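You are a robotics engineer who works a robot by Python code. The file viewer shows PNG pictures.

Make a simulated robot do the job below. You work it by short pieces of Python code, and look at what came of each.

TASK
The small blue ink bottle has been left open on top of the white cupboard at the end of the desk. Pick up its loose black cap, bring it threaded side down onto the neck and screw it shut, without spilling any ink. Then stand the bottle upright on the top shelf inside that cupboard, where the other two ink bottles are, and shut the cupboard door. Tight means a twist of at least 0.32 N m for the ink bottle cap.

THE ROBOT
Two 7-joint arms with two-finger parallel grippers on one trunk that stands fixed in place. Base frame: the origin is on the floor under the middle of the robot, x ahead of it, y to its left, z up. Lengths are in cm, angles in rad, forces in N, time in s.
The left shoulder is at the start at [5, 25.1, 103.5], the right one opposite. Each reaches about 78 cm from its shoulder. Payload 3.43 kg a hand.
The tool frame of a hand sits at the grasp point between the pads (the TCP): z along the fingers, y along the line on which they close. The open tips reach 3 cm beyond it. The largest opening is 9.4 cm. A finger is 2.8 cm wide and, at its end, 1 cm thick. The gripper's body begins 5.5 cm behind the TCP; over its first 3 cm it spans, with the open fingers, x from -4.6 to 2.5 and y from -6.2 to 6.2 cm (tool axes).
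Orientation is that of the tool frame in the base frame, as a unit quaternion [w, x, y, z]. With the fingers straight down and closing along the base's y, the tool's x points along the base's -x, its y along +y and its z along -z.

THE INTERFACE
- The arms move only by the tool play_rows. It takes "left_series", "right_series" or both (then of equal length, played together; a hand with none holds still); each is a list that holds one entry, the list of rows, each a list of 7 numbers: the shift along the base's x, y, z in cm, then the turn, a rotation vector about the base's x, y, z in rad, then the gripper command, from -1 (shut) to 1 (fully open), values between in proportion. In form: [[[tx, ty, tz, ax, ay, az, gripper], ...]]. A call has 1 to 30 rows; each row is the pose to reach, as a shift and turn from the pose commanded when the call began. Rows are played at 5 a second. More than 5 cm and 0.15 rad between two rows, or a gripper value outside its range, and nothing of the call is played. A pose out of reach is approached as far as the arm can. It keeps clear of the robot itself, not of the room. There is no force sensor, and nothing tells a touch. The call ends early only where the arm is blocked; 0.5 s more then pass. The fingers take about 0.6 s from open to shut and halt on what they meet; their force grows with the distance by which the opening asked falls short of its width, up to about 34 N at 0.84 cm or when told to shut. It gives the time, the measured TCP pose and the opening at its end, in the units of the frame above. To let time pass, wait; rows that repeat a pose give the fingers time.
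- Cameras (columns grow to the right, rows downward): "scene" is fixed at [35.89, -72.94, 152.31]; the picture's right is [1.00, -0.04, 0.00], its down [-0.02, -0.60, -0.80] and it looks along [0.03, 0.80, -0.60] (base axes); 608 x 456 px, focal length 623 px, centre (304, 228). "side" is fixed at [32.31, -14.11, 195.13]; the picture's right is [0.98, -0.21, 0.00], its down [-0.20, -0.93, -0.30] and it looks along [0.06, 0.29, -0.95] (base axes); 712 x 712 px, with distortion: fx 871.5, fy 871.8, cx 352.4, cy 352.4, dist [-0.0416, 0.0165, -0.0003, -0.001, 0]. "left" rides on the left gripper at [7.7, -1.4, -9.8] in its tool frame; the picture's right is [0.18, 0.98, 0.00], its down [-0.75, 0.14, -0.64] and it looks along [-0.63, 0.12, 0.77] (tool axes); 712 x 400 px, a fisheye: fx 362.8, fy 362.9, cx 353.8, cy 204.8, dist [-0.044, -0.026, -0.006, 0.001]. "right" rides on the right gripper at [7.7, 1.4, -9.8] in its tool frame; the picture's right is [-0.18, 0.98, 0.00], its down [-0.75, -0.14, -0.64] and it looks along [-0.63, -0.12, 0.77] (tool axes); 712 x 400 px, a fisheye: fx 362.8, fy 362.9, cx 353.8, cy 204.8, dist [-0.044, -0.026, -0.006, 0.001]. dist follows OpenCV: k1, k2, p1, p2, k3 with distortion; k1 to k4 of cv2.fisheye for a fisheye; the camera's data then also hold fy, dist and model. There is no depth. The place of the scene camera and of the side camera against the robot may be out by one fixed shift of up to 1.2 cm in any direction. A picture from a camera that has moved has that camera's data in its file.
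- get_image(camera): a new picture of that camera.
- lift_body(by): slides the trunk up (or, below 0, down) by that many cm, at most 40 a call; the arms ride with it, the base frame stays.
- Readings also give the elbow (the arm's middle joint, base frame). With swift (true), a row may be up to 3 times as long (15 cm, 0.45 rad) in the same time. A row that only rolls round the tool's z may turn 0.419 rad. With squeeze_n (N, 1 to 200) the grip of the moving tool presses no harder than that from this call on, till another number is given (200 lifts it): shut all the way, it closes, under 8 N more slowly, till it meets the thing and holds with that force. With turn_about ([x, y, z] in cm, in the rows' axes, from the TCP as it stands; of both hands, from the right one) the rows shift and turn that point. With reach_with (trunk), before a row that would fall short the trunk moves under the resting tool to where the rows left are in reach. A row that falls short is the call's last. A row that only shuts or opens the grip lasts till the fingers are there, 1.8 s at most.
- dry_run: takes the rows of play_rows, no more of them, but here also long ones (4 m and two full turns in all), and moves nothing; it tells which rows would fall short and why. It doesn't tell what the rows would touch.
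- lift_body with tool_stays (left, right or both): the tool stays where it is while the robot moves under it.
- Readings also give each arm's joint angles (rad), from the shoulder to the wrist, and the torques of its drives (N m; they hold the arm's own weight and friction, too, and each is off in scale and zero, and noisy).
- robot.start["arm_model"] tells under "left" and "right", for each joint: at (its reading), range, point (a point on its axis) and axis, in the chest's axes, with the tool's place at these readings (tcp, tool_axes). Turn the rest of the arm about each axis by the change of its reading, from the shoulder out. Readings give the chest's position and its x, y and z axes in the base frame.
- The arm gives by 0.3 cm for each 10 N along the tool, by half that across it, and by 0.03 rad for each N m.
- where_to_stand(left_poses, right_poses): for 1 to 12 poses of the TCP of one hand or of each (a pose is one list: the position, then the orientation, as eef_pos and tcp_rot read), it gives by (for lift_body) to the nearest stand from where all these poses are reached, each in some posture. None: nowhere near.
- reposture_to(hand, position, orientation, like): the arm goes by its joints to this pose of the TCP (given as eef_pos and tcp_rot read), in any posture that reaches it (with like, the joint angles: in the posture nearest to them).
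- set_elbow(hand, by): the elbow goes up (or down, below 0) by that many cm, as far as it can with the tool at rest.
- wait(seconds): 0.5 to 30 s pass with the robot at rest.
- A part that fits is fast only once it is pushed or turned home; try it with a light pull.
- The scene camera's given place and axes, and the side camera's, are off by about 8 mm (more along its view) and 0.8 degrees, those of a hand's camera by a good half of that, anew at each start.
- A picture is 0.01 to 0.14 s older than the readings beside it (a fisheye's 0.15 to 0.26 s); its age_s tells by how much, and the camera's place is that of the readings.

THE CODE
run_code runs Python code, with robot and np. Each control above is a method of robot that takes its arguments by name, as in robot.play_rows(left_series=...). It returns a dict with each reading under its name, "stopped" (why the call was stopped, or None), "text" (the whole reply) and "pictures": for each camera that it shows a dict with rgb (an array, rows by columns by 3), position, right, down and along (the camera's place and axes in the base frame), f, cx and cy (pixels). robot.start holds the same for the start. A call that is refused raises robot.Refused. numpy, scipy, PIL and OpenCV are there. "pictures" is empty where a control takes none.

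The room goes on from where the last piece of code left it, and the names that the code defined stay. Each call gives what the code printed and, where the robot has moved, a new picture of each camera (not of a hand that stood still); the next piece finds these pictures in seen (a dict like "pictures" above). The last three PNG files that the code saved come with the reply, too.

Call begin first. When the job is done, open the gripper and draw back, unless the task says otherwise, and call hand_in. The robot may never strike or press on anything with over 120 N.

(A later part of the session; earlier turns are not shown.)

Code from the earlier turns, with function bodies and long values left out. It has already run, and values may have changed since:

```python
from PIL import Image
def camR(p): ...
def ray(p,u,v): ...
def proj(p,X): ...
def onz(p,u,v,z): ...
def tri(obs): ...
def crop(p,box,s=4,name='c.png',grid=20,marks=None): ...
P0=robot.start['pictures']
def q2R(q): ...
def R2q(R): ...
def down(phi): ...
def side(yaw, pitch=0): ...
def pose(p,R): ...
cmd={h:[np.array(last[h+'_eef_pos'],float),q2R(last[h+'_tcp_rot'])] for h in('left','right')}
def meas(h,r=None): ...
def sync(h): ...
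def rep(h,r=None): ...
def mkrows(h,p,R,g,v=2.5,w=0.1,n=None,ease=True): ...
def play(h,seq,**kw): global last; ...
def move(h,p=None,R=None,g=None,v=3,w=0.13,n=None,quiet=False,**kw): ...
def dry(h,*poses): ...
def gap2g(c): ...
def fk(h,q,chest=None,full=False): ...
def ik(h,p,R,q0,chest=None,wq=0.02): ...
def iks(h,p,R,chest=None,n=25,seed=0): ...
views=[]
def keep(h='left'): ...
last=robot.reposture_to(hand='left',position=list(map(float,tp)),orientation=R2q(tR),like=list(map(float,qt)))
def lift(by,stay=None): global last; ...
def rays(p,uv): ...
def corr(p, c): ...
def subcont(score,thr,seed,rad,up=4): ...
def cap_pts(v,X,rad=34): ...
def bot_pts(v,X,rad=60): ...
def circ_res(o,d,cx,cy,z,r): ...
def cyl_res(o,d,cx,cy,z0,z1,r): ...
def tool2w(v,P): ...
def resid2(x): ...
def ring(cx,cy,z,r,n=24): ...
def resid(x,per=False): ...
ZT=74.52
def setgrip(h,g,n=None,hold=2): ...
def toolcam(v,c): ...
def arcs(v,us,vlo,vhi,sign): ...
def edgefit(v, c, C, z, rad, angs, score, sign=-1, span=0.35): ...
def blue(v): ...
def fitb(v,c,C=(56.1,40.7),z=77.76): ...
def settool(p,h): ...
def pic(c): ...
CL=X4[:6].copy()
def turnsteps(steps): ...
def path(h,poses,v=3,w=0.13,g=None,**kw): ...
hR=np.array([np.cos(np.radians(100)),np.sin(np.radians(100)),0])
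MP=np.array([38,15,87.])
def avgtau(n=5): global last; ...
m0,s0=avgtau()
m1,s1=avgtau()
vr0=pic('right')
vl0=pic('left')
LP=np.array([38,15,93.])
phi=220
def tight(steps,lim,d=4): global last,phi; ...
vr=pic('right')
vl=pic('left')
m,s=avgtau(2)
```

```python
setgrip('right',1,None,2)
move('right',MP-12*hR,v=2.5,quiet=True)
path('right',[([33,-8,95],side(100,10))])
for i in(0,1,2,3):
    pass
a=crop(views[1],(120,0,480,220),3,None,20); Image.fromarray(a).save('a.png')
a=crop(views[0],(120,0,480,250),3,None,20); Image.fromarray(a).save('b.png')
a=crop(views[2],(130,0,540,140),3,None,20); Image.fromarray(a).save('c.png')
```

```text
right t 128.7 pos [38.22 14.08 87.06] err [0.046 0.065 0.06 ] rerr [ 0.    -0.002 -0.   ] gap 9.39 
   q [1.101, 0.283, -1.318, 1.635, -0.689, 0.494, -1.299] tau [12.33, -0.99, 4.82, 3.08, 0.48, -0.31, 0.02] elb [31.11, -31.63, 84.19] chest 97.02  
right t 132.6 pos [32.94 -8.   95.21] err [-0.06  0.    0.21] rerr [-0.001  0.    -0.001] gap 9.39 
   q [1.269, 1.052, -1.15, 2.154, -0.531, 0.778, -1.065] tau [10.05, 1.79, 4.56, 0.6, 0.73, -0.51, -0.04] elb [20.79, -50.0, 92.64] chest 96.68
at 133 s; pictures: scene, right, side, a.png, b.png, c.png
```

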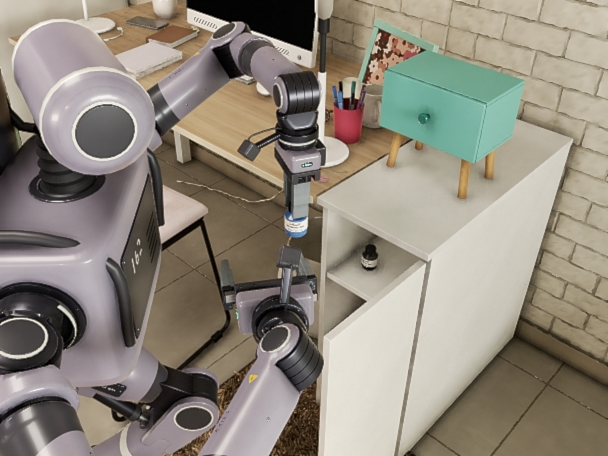

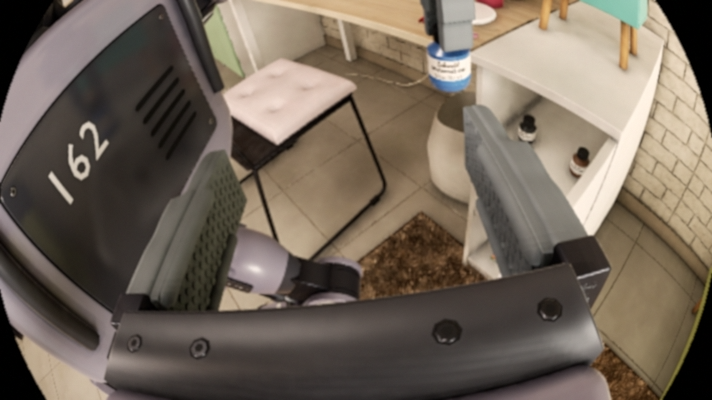

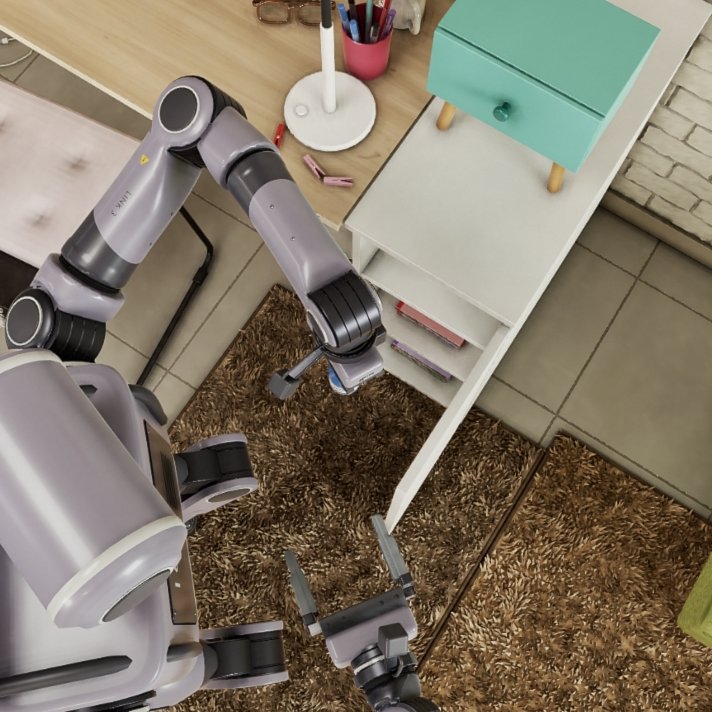

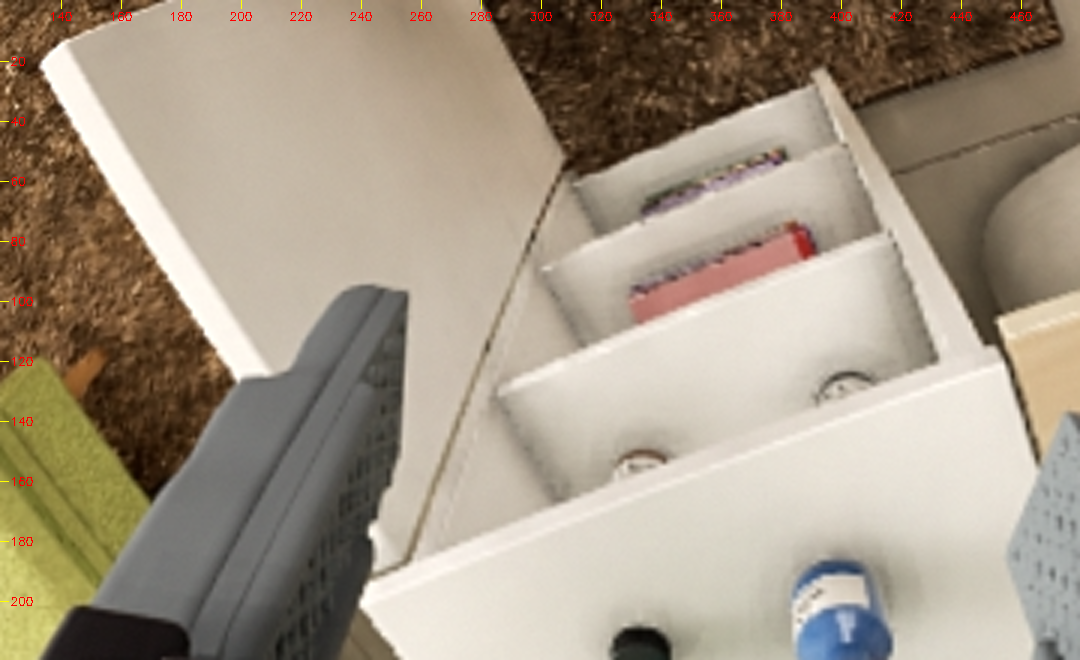

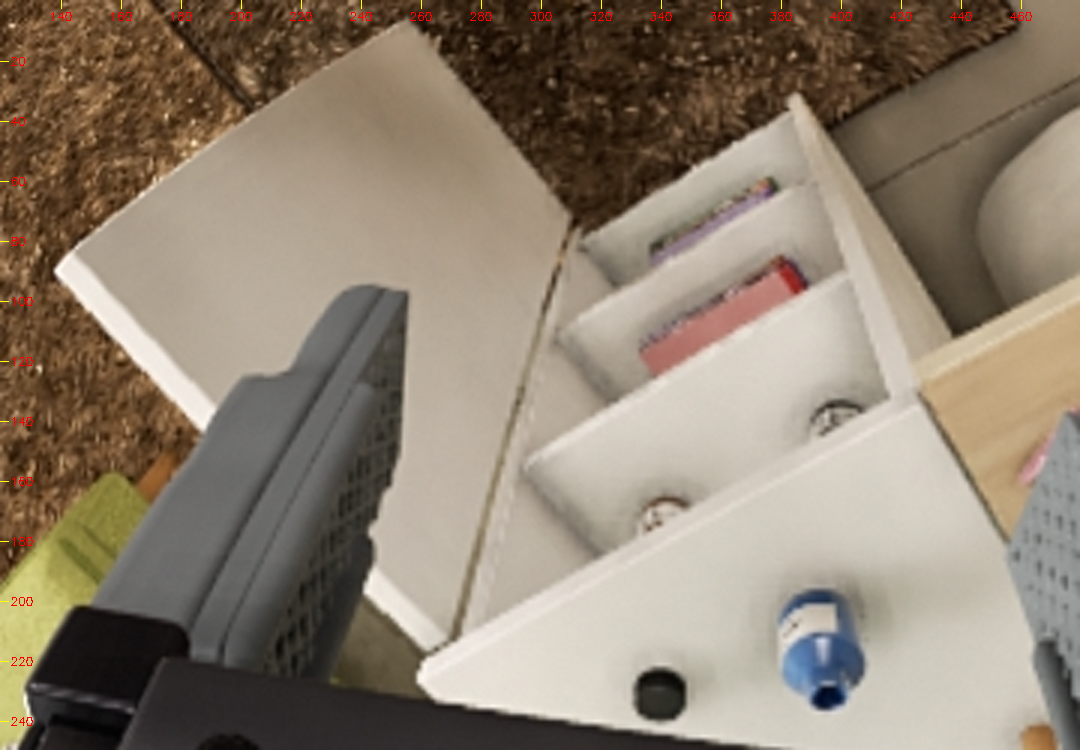

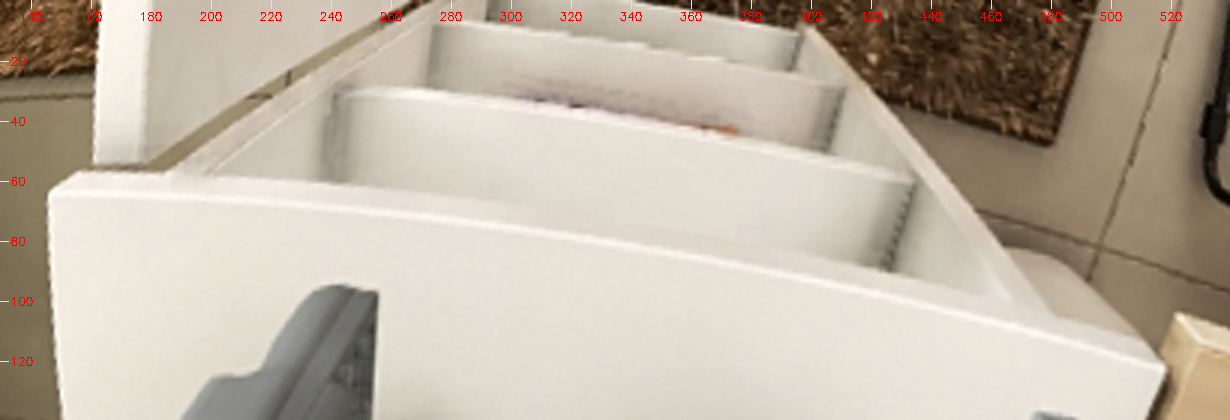

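```python
V0,V1,V2=[corr(views[i],CL) for i in range(3)]
VL=corr(settool(dict(P0['left']),'left'),CL)
FL=np.mean([onz(V0,425.5,133,ZT),onz(V1,453.5,121,ZT),onz(V2,517.5,123,ZT)],0)
print([onz(V0,425.5,133,ZT),onz(V1,453.5,121,ZT),onz(V2,517.5,123,ZT)])
print([onz(V0,259,226,ZT),onz(V1,240,200,ZT),onz(V2,146,64.5,ZT)])
FR=np.mean([onz(V0,259,226,ZT),onz(V1,240,200,ZT),onz(V2,146,64.5,ZT)],0)
eu=(FR-FL)/np.linalg.norm(FR-FL); en=np.array([-eu[1],eu[0],0]); print(FL,FR,np.linalg.norm(FR-FL),eu,en,np.degrees(np.arctan2(en[1],en[0])))
def cb(X): X=np.array(X); return np.array([(X-FL)@eu,(X-FL)@en,X[2]])
def W(u,n,z): p=FL+u*eu+n*en; p[2]=z; return p
for name,o in dict(shelfL=[(V0,402,92),(V1,416,79),(V2,433,61),(VL,351,78)],shelfR=[(V0,295,156),(V1,286,131),(V2,242,31.5),(VL,254,148)],
    doorO=[(V0,138,90),(V1,133,21),(VL,101,84)],doorI=[(V0,143.5,85),(V1,141,13)]).items():
    X_,e=tri(o); print(name,X_,cb(X_),e)
print('hinge top',cb(onz(V2,162,54,72.3)),cb(onz(V2,177,54,72.3)))
print(cb([56.3,43.6,58.5]),cb([65.4,33.5,58.5]), cb([56.07,40.8,0]))
```

```text
[array([43.086, 41.517, 74.52 ]), array([43.445, 41.845, 74.52 ]), array([43.769, 41.869, 74.52 ])]
[array([64.147, 20.865, 74.52 ]), array([64.116, 20.919, 74.52 ]), array([64.784, 21.094, 74.52 ])]
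[43.433 41.744 74.52 ] [64.349 20.959 74.52 ] 29.48697099064572 [ 0.709 -0.705  0.   ] [0.705 0.709 0.   ] 45.17988001052482
shelfL [46.686 42.405 50.863] [ 1.841  2.761 50.863] [0.16, 0.13, 0.36, 0.41]
shelfR [66.13  24.1   49.821] [28.536  3.483 49.821] [0.24, 0.33, 0.16, 0.34]
doorO [44.259 -0.521 70.667] [ 30.377 -29.397  70.667] [0.23, 0.09, 0.13]
doorI [41.708  3.003 74.821] [ 26.084 -28.696  74.821] [0.07, 0.07]
hinge top [29.352  0.241 72.3  ] [27.871  0.218 72.3  ]
[ 7.818 10.386 58.5  ] [21.393  9.636 58.5  ] [9.629 8.238 0.   ]
at 133 s; pictures: none, as the robot has not moved
```

```python
B2=W(14.6,5.0,ZT); print(B2)
path('left',[([B2[0]-3,B2[1]-3,88],down(170)),([B2[0],B2[1],84],down(170))],v=2.5)
t0=None
for z in (83,82.6,82.4,82.25,82.1,81.95,81.8):
    move('left',[B2[0],B2[1],z],v=0.5,quiet=True)
    p,R=meas('left'); tau=last['left_joint torques']; print(z,p,tau,last['chest position'][2])
    if t0 is None or z>82.5: t0=tau[0]
    if t0-tau[0]>1.3: break
```

```text
[57.314 34.999 74.52 ]
left t 137.2 pos [57.36 34.94 84.02] err [ 0.046 -0.059  0.02 ] rerr [0.    0.002 0.002] gap 2.63 
   q [1.766, 0.66, -1.744, 0.979, 1.728, -1.614, 0.136] tau [17.77, -0.36, 3.68, -0.57, 0.0, -0.03, 0.01] elb [29.21, 41.87, 101.77] chest 96.9  
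83 [57.37 34.97 82.99] [18.12, 0.03, 3.68, -0.27, 0.0, -0.03, 0.08] 96.9
82.6 [57.35 35.06 82.57] [18.07, 0.07, 3.82, -0.52, 0.0, -0.05, 0.01] 96.9
82.4 [57.4  34.87 82.53] [17.63, -0.78, 3.78, -0.47, 0.02, -0.03, 0.03] 96.9
82.25 [57.21 34.92 82.19] [18.68, 0.26, 3.95, -0.14, 0.02, -0.15, 0.13] 96.9
82.1 [57.19 34.91 82.15] [17.11, -0.09, 3.62, -0.47, 0.04, -0.13, 0.02] 96.9
81.95 [57.2  34.91 82.15] [15.9, -0.43, 3.4, -0.47, 0.01, -0.01, 0.06] 96.9
at 141 s; pictures: scene, left, side
```

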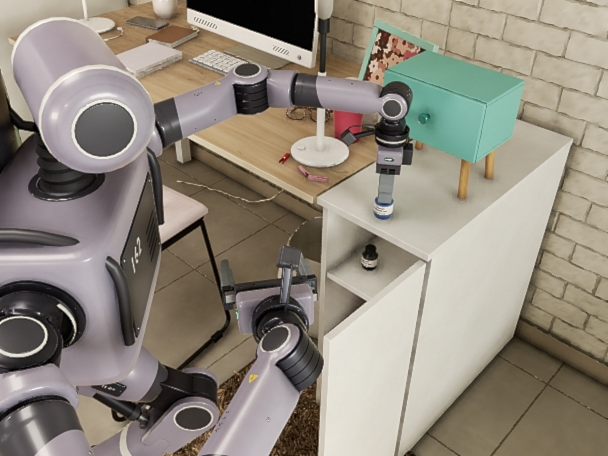

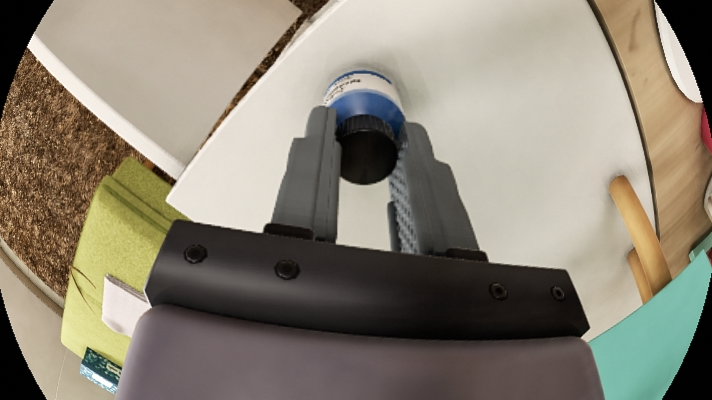

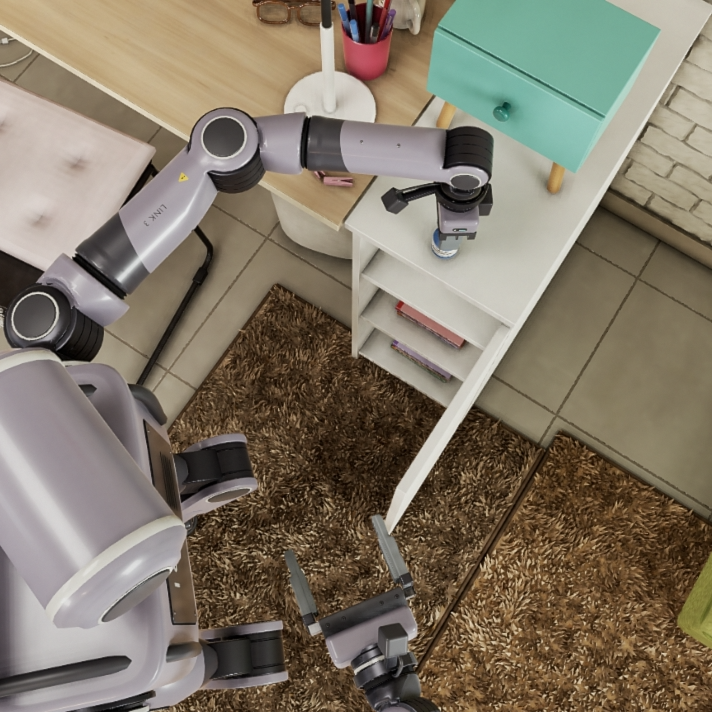

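```python
move('left',[B2[0],B2[1],82.1],v=0.5,quiet=True)
setgrip('left',gap2g(5.0))
move('left',[B2[0],B2[1],88],v=2)
v=keep()
move('right',[27,-14,100],side(100,20))
q=np.array(last['left_joint angles'])
seq=[(W(14.6,-4,92),down(110),96.9),(W(14.6,-6,92),down(45),96.9),(W(14.6,-6,88),side(45,70),96.9),(W(14.6,-6,86),side(45,45),96.9),(W(14.6,-6,81),side(45,20),96.9),(W(14.6,3.9,77.3),side(45,20),96.9),
     (W(14.6,-8,80),side(45,20),96.9),(W(14.6,-8,68),side(45,20),90),(W(14.6,-8,56),side(45,20),82),(W(14.6,6.4,54),side(45,20),82)]
for p,R,ch in seq:
    q,e=ik('left',p,R,q,ch); el=fk('left',q,ch,True)[2][3]; print(q,round(e,2),el,cb(el))
dry('left',*[(p,R) for p,R,ch in seq[:6]])
```

```text
left t 142.4 pos [57.19 34.9  82.14] err [-0.124 -0.099  0.04 ] rerr [0.    0.002 0.002] gap 5.04 
   q [1.733, 0.67, -1.742, 0.995, 1.716, -1.583, 0.143] tau [17.76, -0.25, 3.56, -0.32, 0.02, -0.08, 0.06] elb [29.54, 41.89, 100.82] chest 96.9  
left t 143.8 pos [57.36 34.87 88.19] err [ 0.046 -0.129  0.19 ] rerr [-0.002  0.002  0.002] gap 5.04 
   q [1.831, 0.634, -1.731, 0.925, 1.742, -1.695, 0.113] tau [17.82, -1.06, 3.33, -0.59, 0.01, -0.1, 0.05] elb [29.35, 40.88, 103.39] chest 97.1  
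right t 145.3 pos [ 26.93 -13.84 100.09] err [-0.07  0.16  0.09] rerr [ 0.001 -0.001 -0.003] gap 9.39 
   q [1.431, 1.321, -1.026, 2.304, -0.463, 0.981, -0.862] tau [6.88, 1.46, 3.17, -0.84, 0.75, -0.71, -0.08] elb [14.01, -53.46, 96.78] chest 97.1  
[ 1.908  0.735 -1.635  1.349  1.781 -1.783 -0.593] 0.0 [ 27.118  43.535 104.518] [-12.836 -10.23  104.518]
[ 1.876  0.748 -1.57   1.432  1.767 -1.807 -1.649] 0.0 [ 27.074  43.84  103.874] [-13.081 -10.045 103.874]
[ 1.859  0.785 -1.662  1.729  1.442 -1.7   -1.449] 0.0 [ 26.566  44.679 103.115] [-14.033  -9.808 103.115]
[ 1.845  0.734 -1.813  1.961  1.015 -1.759 -1.188] 0.0 [ 27.638  43.543 102.769] [-12.472  -9.857 102.769]
[ 1.72   0.581 -2.076  2.004  0.551 -1.929 -0.908] 0.0 [30.666 39.938 99.776] [ -7.783 -10.28   99.776]
[ 1.675  0.658 -2.159  1.721  0.434 -1.599 -0.99 ] 0.0 [29.517 41.95  98.353] [-10.017  -9.663  98.353]
[ 1.684  0.54  -2.071  2.026  0.557 -1.986 -0.858] 0.0 [31.335 38.868 98.936] [ -6.554 -10.568  98.936]
[ 1.576  0.499 -2.13   1.947  0.486 -1.95  -0.782] 0.0 [31.923 37.811 89.076] [ -5.392 -10.903  89.076]
[ 1.489  0.462 -2.168  1.864  0.437 -1.914 -0.73 ] 0.0 [32.168 36.848 78.648] [ -4.539 -11.414  78.648]
[ 1.501  0.569 -2.228  1.474  0.36  -1.45  -0.872] 0.0 [30.745 39.771 78.978] [ -7.609 -10.343  78.978]
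every row is in reach
at 145 s; pictures: scene, right, left, side
```

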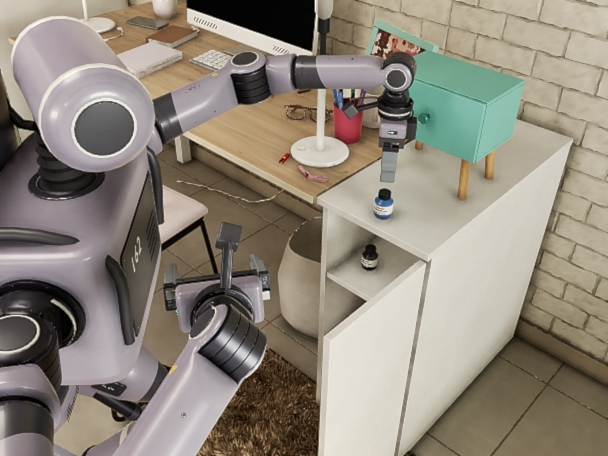

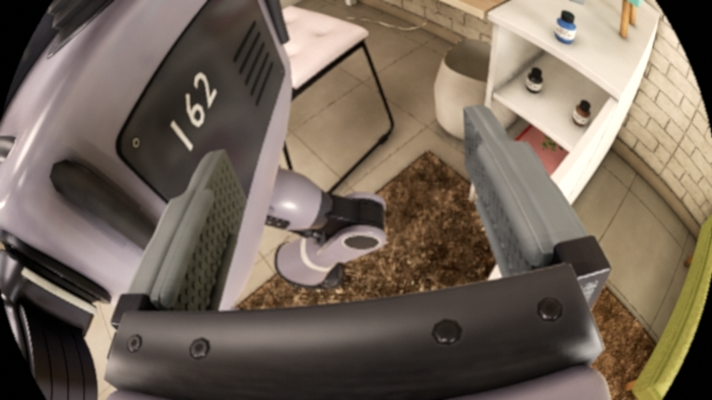

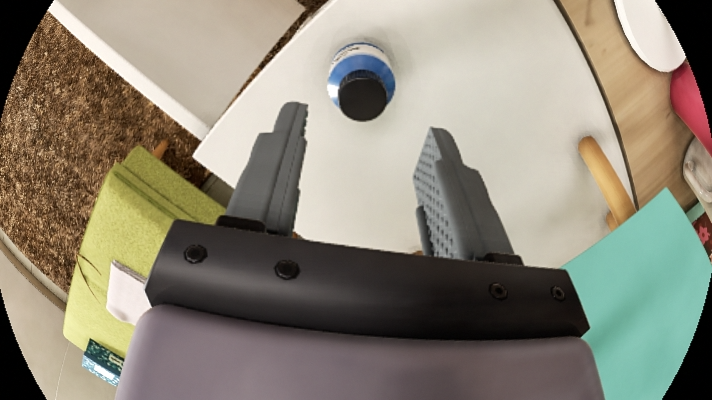

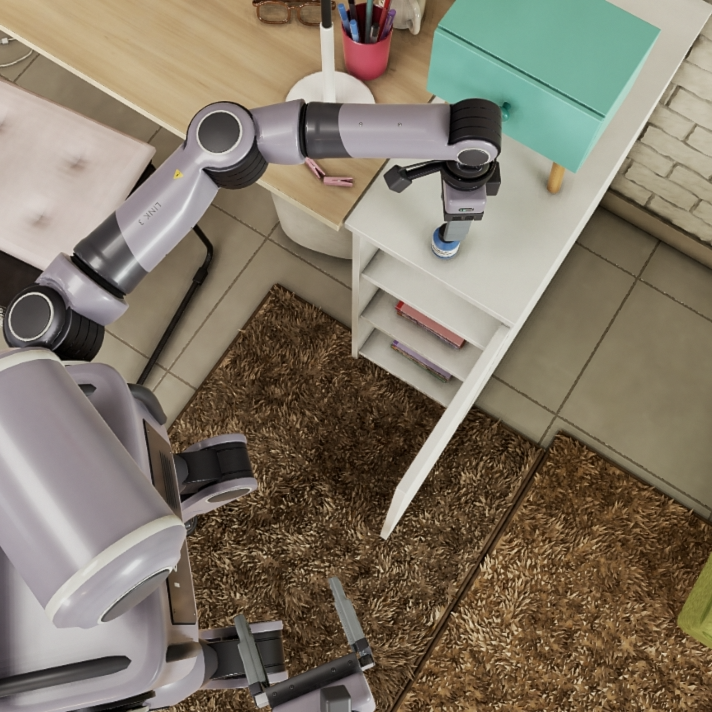

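```python
x,e,pts=fitb(v,CL,C=B2[:2],z=77.87); print(x,e)
HD=38
path('left',[(W(14,-3,92),down(130)),(W(13.5,-6,92),down(HD)),(W(13.5,-6,88),side(HD,55)),(W(13.3,-5,82),side(HD,20))],v=3,w=0.14,g=gap2g(7))
print(cb(last['left_elbow']))
```

```text
[57.399 34.855  2.022] 0.007693638487685561
left t 154.7 pos [49.22 28.64 82.14] err [-0.123 -0.182  0.14 ] rerr [0.001 0.    0.004] gap 7.02 
   q [1.747, 0.712, -2.084, 2.117, 0.436, -1.841, -1.004] tau [13.07, 0.09, 3.84, -0.09, -0.6, -0.44, -0.02] elb [28.42, 43.06, 100.26] chest 96.82  
[-11.577  -9.649 100.26 ]
at 155 s; pictures: scene, left, side
```

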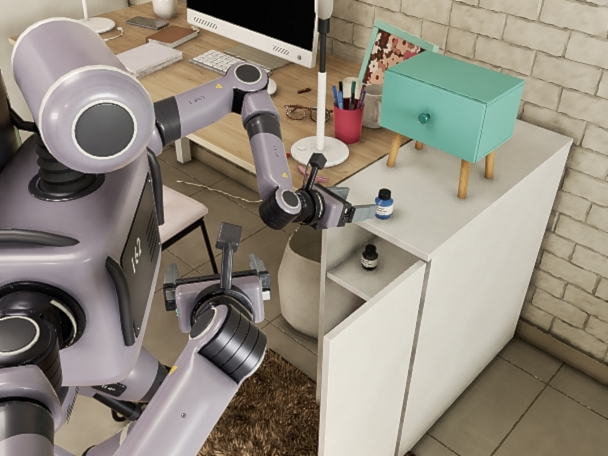

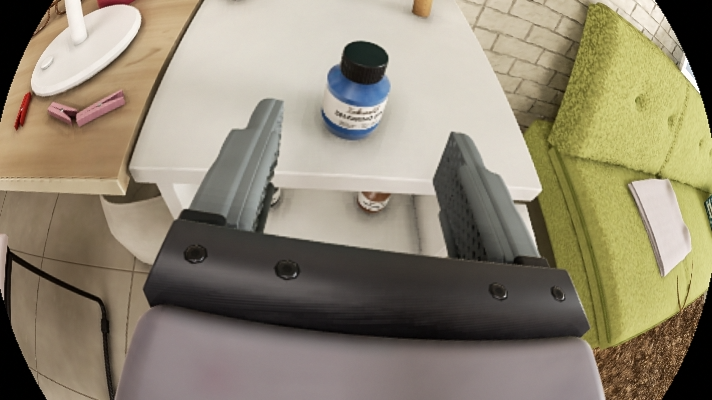

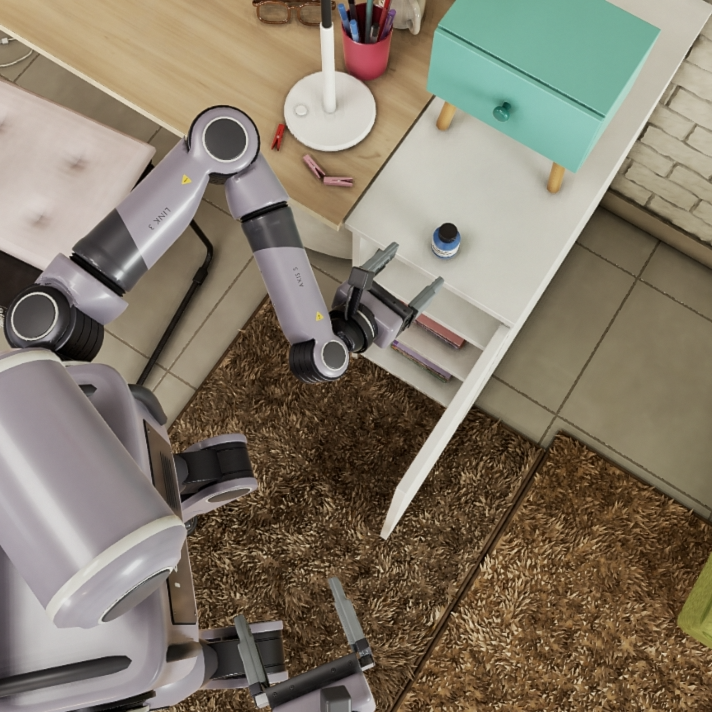

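```python
v=keep(); q=corr(v,CL)
BP=np.array([57.33,34.9,ZT])
a=crop(v,(300,20,420,160),5,None,20,np.vstack([proj(q,ring(BP[0],BP[1],ZT,2)),proj(q,ring(BP[0],BP[1],ZT+5.65,1.37))]))
RG=side(HD,20); zt=RG.as_matrix()[:,2]
G=BP+[0,0,2.4]-1.2*zt
path('left',[(G-5*zt+[0,0,0.3],RG),(G,RG)],v=1.3)
v=keep(); q=corr(v,CL)
b=crop(v,(260,40,480,250),3,None,20,np.vstack([proj(q,ring(BP[0],BP[1],ZT,2)),proj(q,ring(BP[0],BP[1],ZT+5.65,1.37))]))
Image.fromarray(a).save('a.png');Image.fromarray(b).save('b.png')
```

```text
left t 157.8 pos [56.45 34.22 77.27] err [ 0.009  0.014 -0.06 ] rerr [0.001 0.003 0.002] gap 7.02 
   q [1.658, 0.74, -2.135, 1.791, 0.323, -1.52, -1.051] tau [14.95, 0.14, 3.97, -0.17, -0.69, -0.42, 0.0] elb [28.21, 44.13, 97.68] chest 96.82
at 158 s; pictures: scene, left, side, a.png, b.png
```

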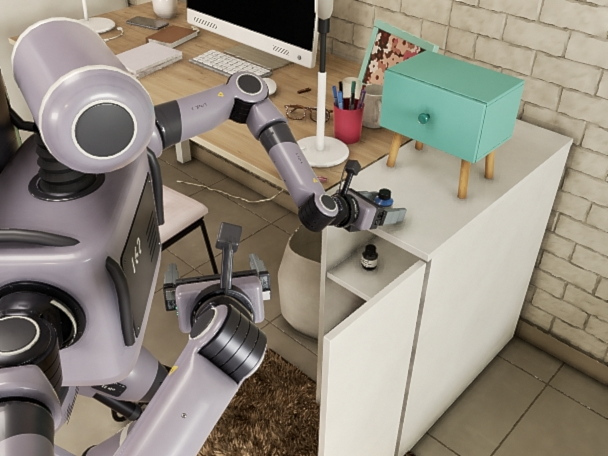

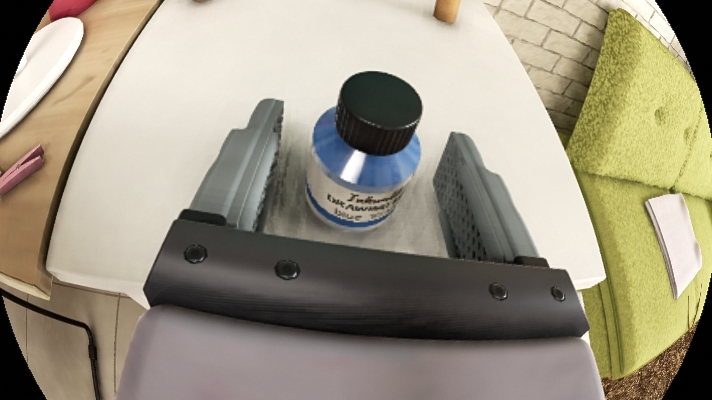

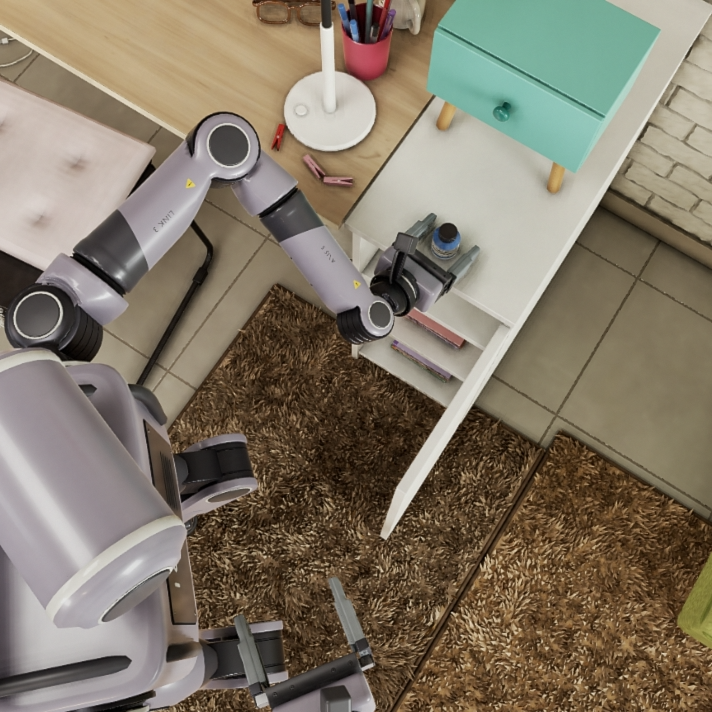

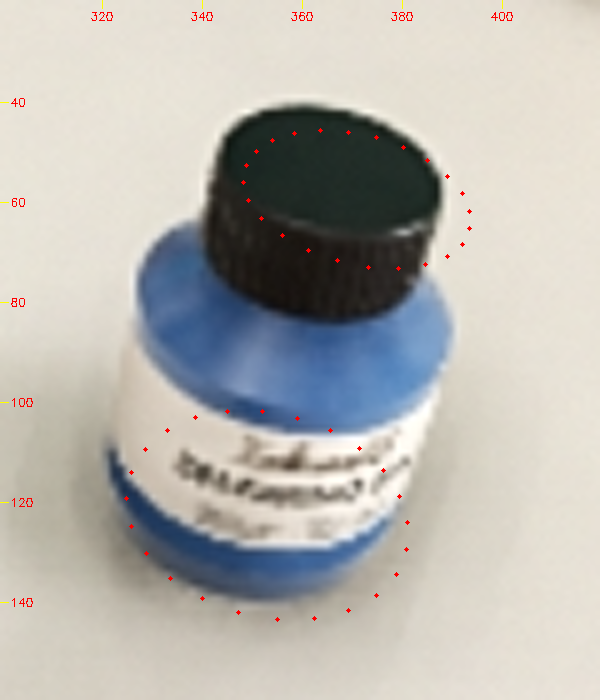

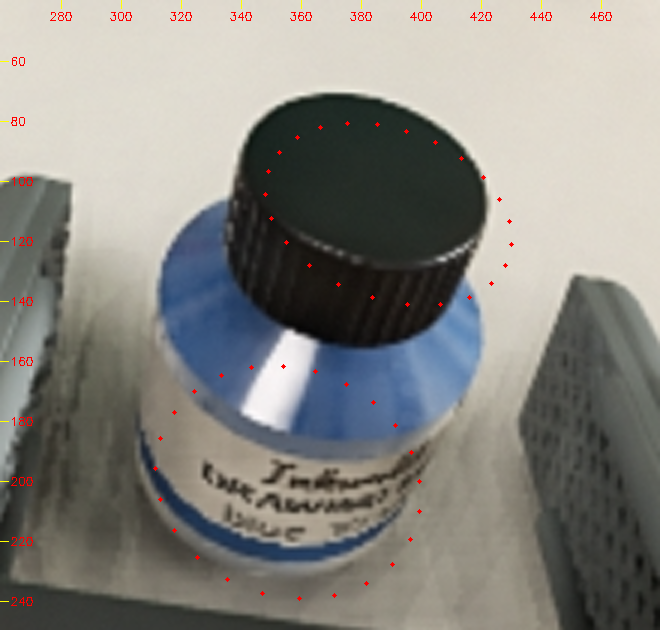

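```python
hh=np.array([np.cos(np.radians(HD)),np.sin(np.radians(HD)),0]); yt=RG.as_matrix()[:,1]
G2=G+0.3*hh-0.17*yt
move('left',G2,v=0.5,quiet=True)
setgrip('left',-1,12,3); setgrip('left',-1,28,2)
vg=pic('left')
move('left',G2+[0,0,2.0],v=0.8)
vg2=pic('left')
Image.fromarray(np.hstack([crop(vg,(270,50,470,250),3,None,0),crop(vg2,(270,50,470,250),3,None,0)])).save('a.png')
```

```text
left t 161.2 pos [56.56 34.57 77.48] err [-0.013  0.046  0.15 ] rerr [0.001 0.003 0.002] gap 4.33 
   q [1.66, 0.749, -2.135, 1.791, 0.321, -1.513, -1.056] tau [15.06, -0.03, 3.84, -0.04, -0.66, -0.53, 0.04] elb [28.18, 43.8, 97.77] chest 96.82  
left t 161.7 pos [56.57 34.57 77.48] err [-0.003  0.046  0.15 ] rerr [0.001 0.003 0.002] gap 4.28 
   q [1.66, 0.749, -2.135, 1.791, 0.321, -1.513, -1.056] tau [15.09, 0.05, 3.84, -0.04, -0.65, -0.52, 0.07] elb [28.18, 43.8, 97.77] chest 96.82  
left t 162.9 pos [56.56 34.34 79.34] err [-0.013 -0.184  0.01 ] rerr [-0.     0.001  0.001] gap 4.29 
   q [1.698, 0.763, -2.119, 1.817, 0.346, -1.524, -1.089] tau [14.9, 0.15, 4.14, -0.33, -0.85, -0.54, 0.12] elb [27.52, 44.31, 99.09] chest 97.14
at 163 s; pictures: scene, left, side, a.png
```

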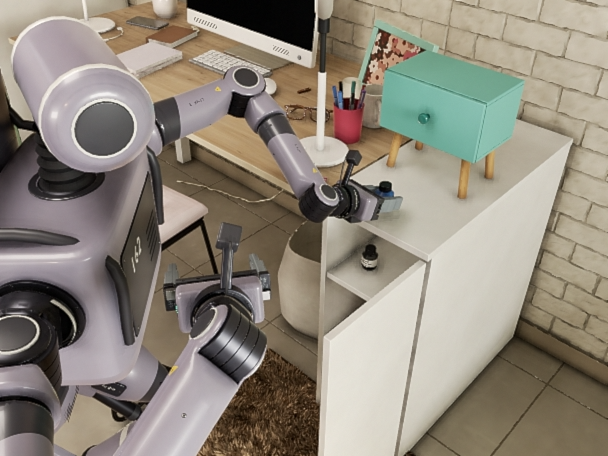

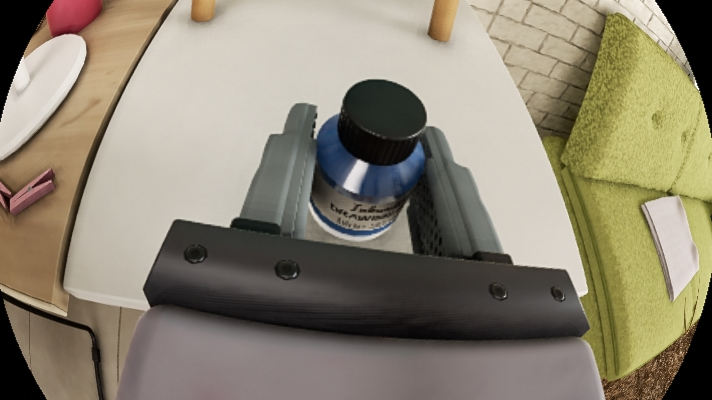

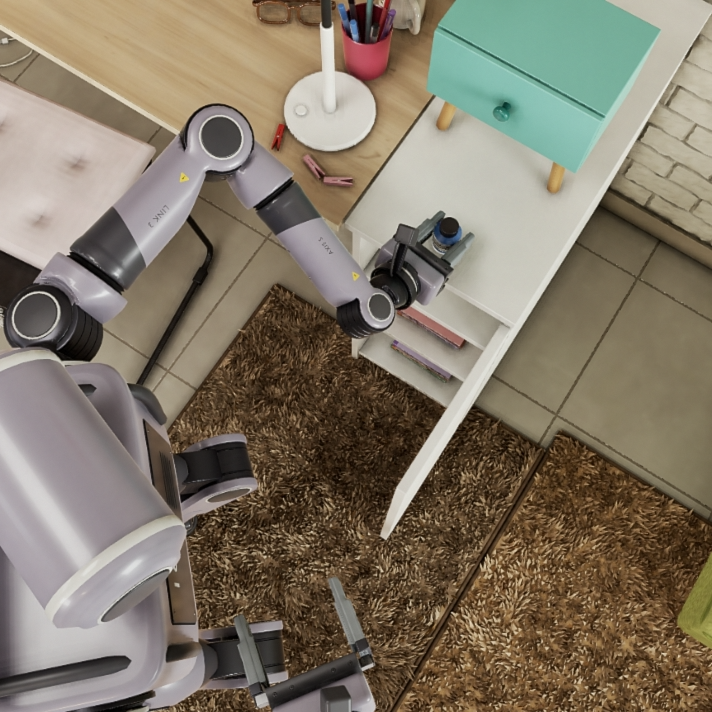

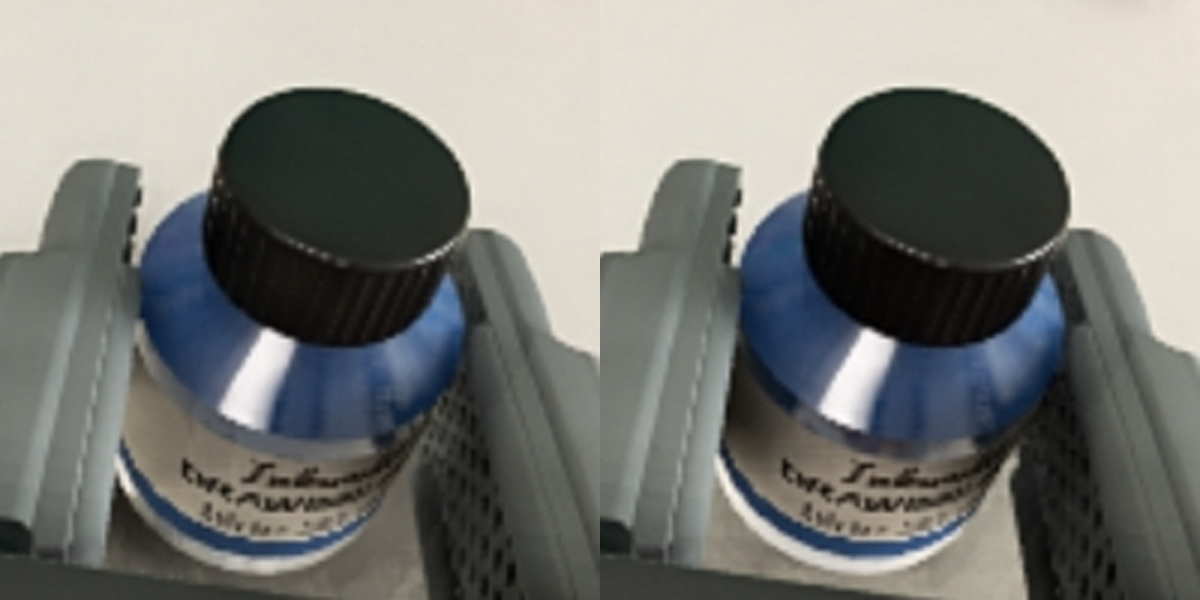

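```python
move('left',W(13.3,-6.5,79.4),v=2)
last=robot.set_elbow(hand='left',by=-18); rep('left'); print(cb(last['left_elbow']))
```

```text
left t 165.1 pos [48.26 27.69 79.45] err [-0.026 -0.068  0.05 ] rerr [ 0.001  0.001 -0.001] gap 4.29 
   q [1.649, 0.674, -2.086, 2.105, 0.379, -1.881, -0.951] tau [14.17, 0.95, 3.71, 0.75, -0.74, -0.74, 0.11] elb [29.38, 42.24, 98.5] chest 97.4  
left t 166.9 pos [48.26 27.72 79.47] err [-0.026 -0.038  0.07 ] rerr [0.003 0.003 0.004] gap 4.29 
   q [0.752, 0.675, -1.061, 2.105, -0.276, -1.92, -1.705] tau [12.35, 2.28, 3.41, 2.93, -0.9, 0.15, 0.09] elb [22.37, 42.6, 80.3] chest 97.44  
[-15.544 -14.24   80.3  ]
at 167 s; pictures: scene, left, side
```

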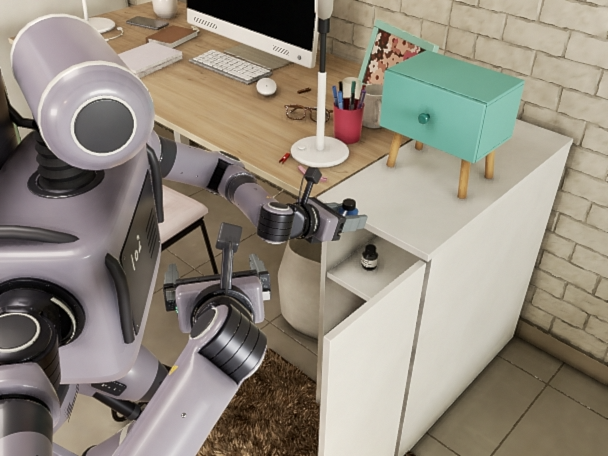

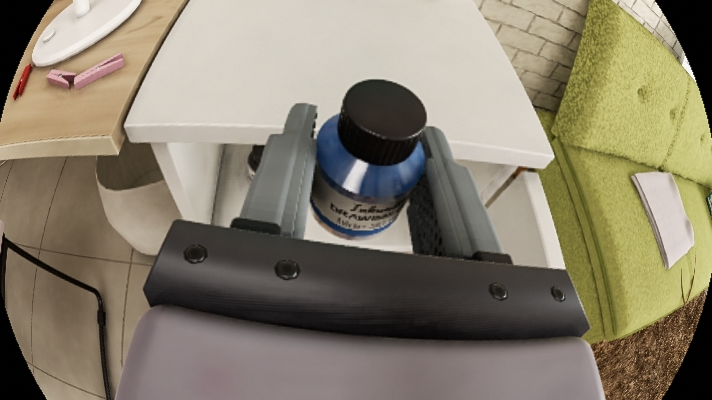

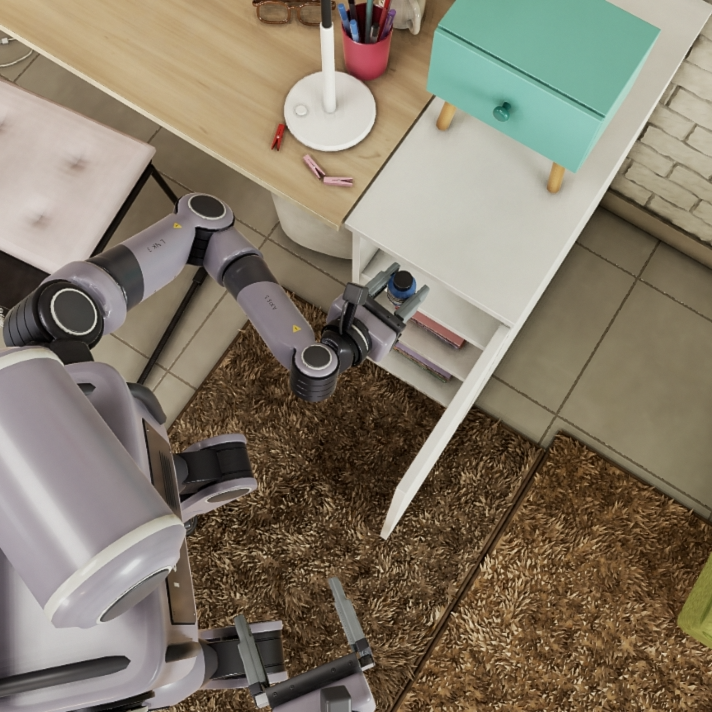

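```python
move('left',W(13.3,-6.5,72),v=2); print(cb(last['left_elbow']))
vs1=keep()
lift(-7); print(cb(last['left_elbow']))
vs2=keep()
lift(-7); print(cb(last['left_elbow']))
vs3=keep()
Image.fromarray(np.vstack([vs1['rgb'],vs2['rgb']])).save('a.png')
```

```text
left t 168.3 pos [48.08 27.77 72.06] err [-0.206  0.012  0.06 ] rerr [ 0.002 -0.001  0.002] gap 4.29 
   q [0.641, 0.665, -1.145, 1.967, -0.379, -1.794, -1.552] tau [11.19, 2.3, 3.41, 3.38, -0.93, -0.02, 0.12] elb [20.17, 42.12, 78.42] chest 97.44  
[-16.766 -16.131  78.42 ]
left t 169.8 pos [48.32 27.65 65.15] err [ 0.034 -0.108 -0.13 ] rerr [0.002 0.    0.002] gap 4.29 
   q [0.635, 0.663, -1.143, 1.963, -0.382, -1.791, -1.55] tau [11.2, 2.07, 3.29, 3.31, -0.98, 0.0, 0.12] elb [20.26, 41.8, 71.41] chest 90.72  
right t 169.8 pos [ 27.09 -13.92  93.05] err [ 0.09  0.08 -0.23] rerr [ 0.001 -0.001 -0.003] gap 9.39 
   q [1.421, 1.326, -1.037, 2.311, -0.466, 0.974, -0.881] tau [6.84, 1.73, 2.94, -0.58, 0.59, -0.8, -0.01] elb [14.03, -53.52, 90.44] chest 90.72  
[-16.477 -16.295  71.41 ]
left t 171.2 pos [48.26 27.76 58.19] err [-0.026  0.002  0.3  ] rerr [-0.     0.003  0.004] gap 4.29 
   q [0.641, 0.663, -1.14, 1.97, -0.379, -1.798, -1.557] tau [11.09, 2.0, 3.28, 3.38, -0.96, 0.0, 0.11] elb [20.38, 41.98, 63.9] chest 83.33  
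right t 171.2 pos [ 26.97 -14.    86.15] err [-0.03  0.    0.26] rerr [ 0.001 -0.001 -0.003] gap 9.39 
   q [1.431, 1.325, -1.031, 2.304, -0.461, 0.981, -0.873] tau [6.93, 1.39, 2.98, -0.8, 0.5, -0.84, -0.06] elb [14.04, -53.72, 83.37] chest 83.33  
[-16.519 -16.082  63.9  ]
at 171 s; pictures: scene, right, left, side, a.png
```

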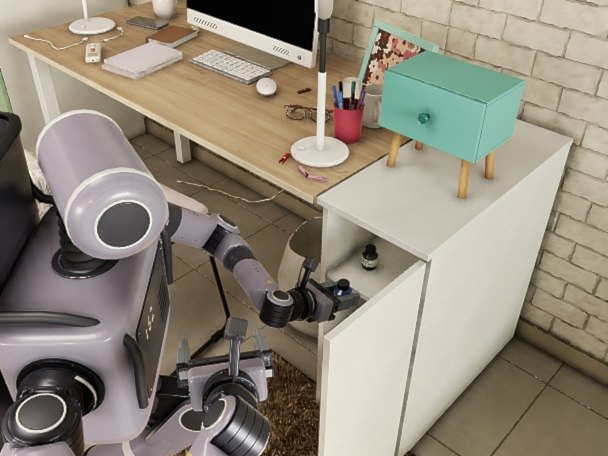

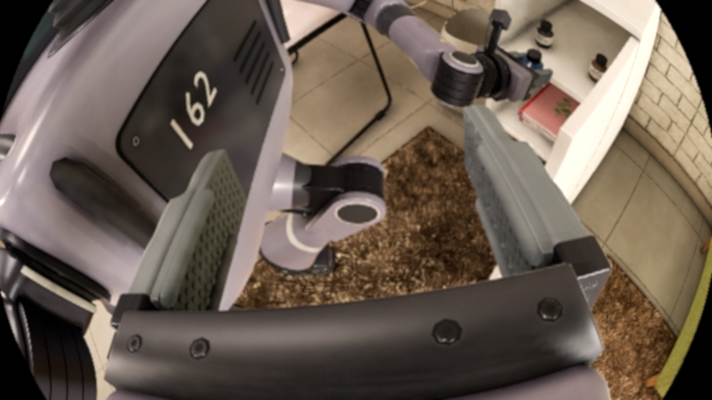

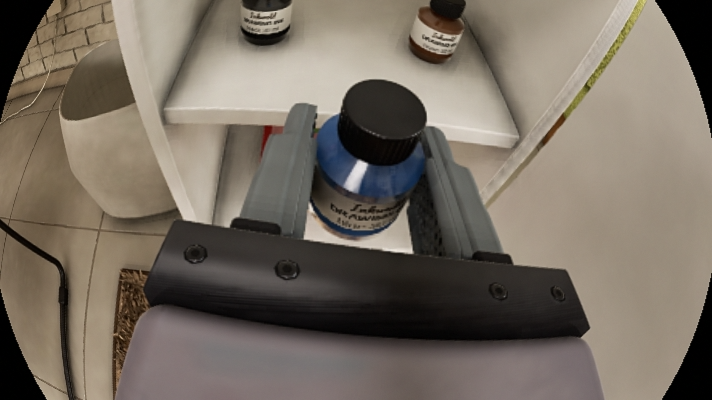

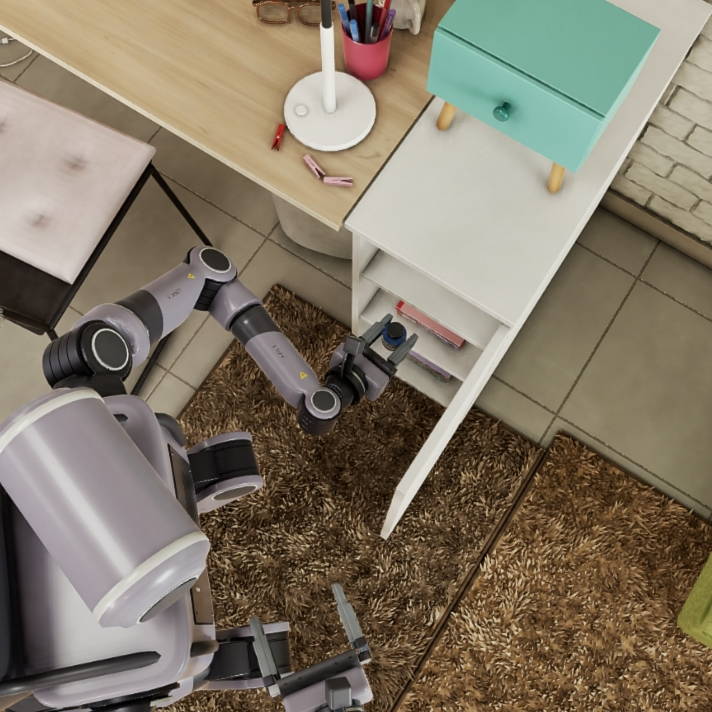

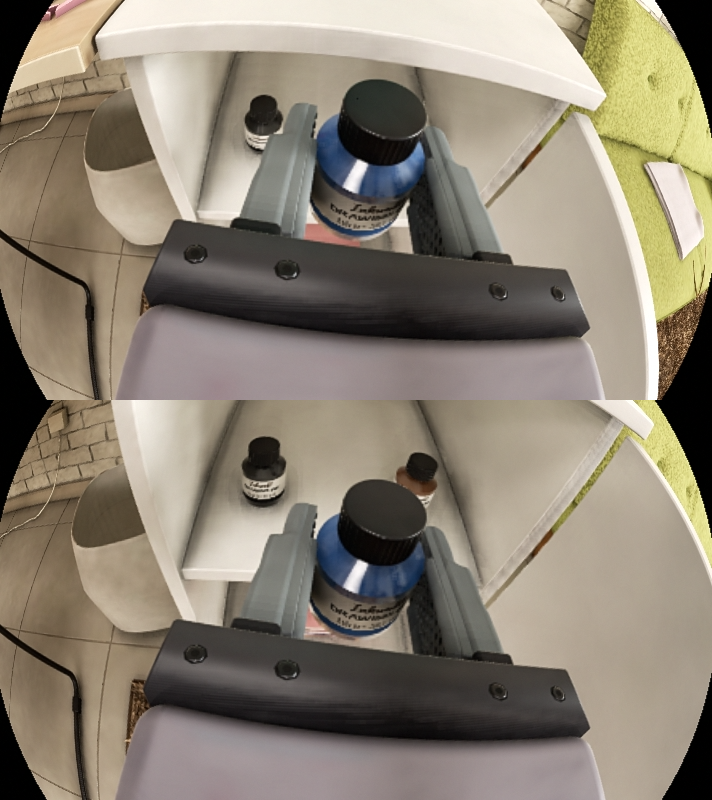

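```python
Q1,Q2,Q3=[corr(v,CL) for v in(vs1,vs2,vs3)]
X_,e=tri([(Q1,197,211),(Q2,183,168),(Q3,164,108.5)]); print('shelf L',cb(X_),e)
X_,e=tri([(Q1,197,211),(Q2,183,168),(Q3,164,108.5),(V0,402,92),(V1,416,79),(V2,433,61)]); print('shelf L',cb(X_),e)
X_,e=tri([(Q3,519,137),(V0,295,156),(V1,286,131),(V2,242,31.5)]); print('shelf R',cb(X_),e)
X_,e=tri([(Q1,263,102),(Q2,264,44)]); print('black cap top',cb(X_),e)
for z in(51,52): print(z,cb(onz(Q3,265,44,z)),cb(onz(Q3,433,63,z)),cb(onz(Q3,164,108.5,z)),cb(onz(Q3,519,137,z)))
# underside of top at n=0
def onn(q,u,v,n):
    o,d=ray(q,u,v); t=(n-(o-FL)@en)/(d@en); return cb(o+d*t)
print('top edge',onn(Q1,350,22,0),onn(Q1,350,52,0))
crop(vs3,(140,0,560,180),3,'a.png')
crop(seen['right'],(420,0,660,160),4,'b.png')
```

```text
shelf L [ 1.655  2.516 52.323] [0.05, 0.01, 0.05]
shelf L [ 1.823  2.423 52.36 ] [0.2, 0.15, 0.1, 0.31, 0.14, 0.52]
shelf R [27.69   2.753 51.829] [0.24, 0.29, 0.35, 0.42]
black cap top [ 7.417 11.715 57.899] [0.03, 0.03]
51 [ 7.559 11.751 51.   ] [22.302 11.665 51.   ] [ 1.012  3.828 51.   ] [28.632  3.888 51.   ]
52 [ 7.713 10.33  52.   ] [21.63  10.249 52.   ] [ 1.532  2.851 52.   ] [27.606  2.908 52.   ]
top edge [12.366 -0.    74.785] [12.67  0.   73.12]
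at 171 s; pictures: a.png, b.png
```

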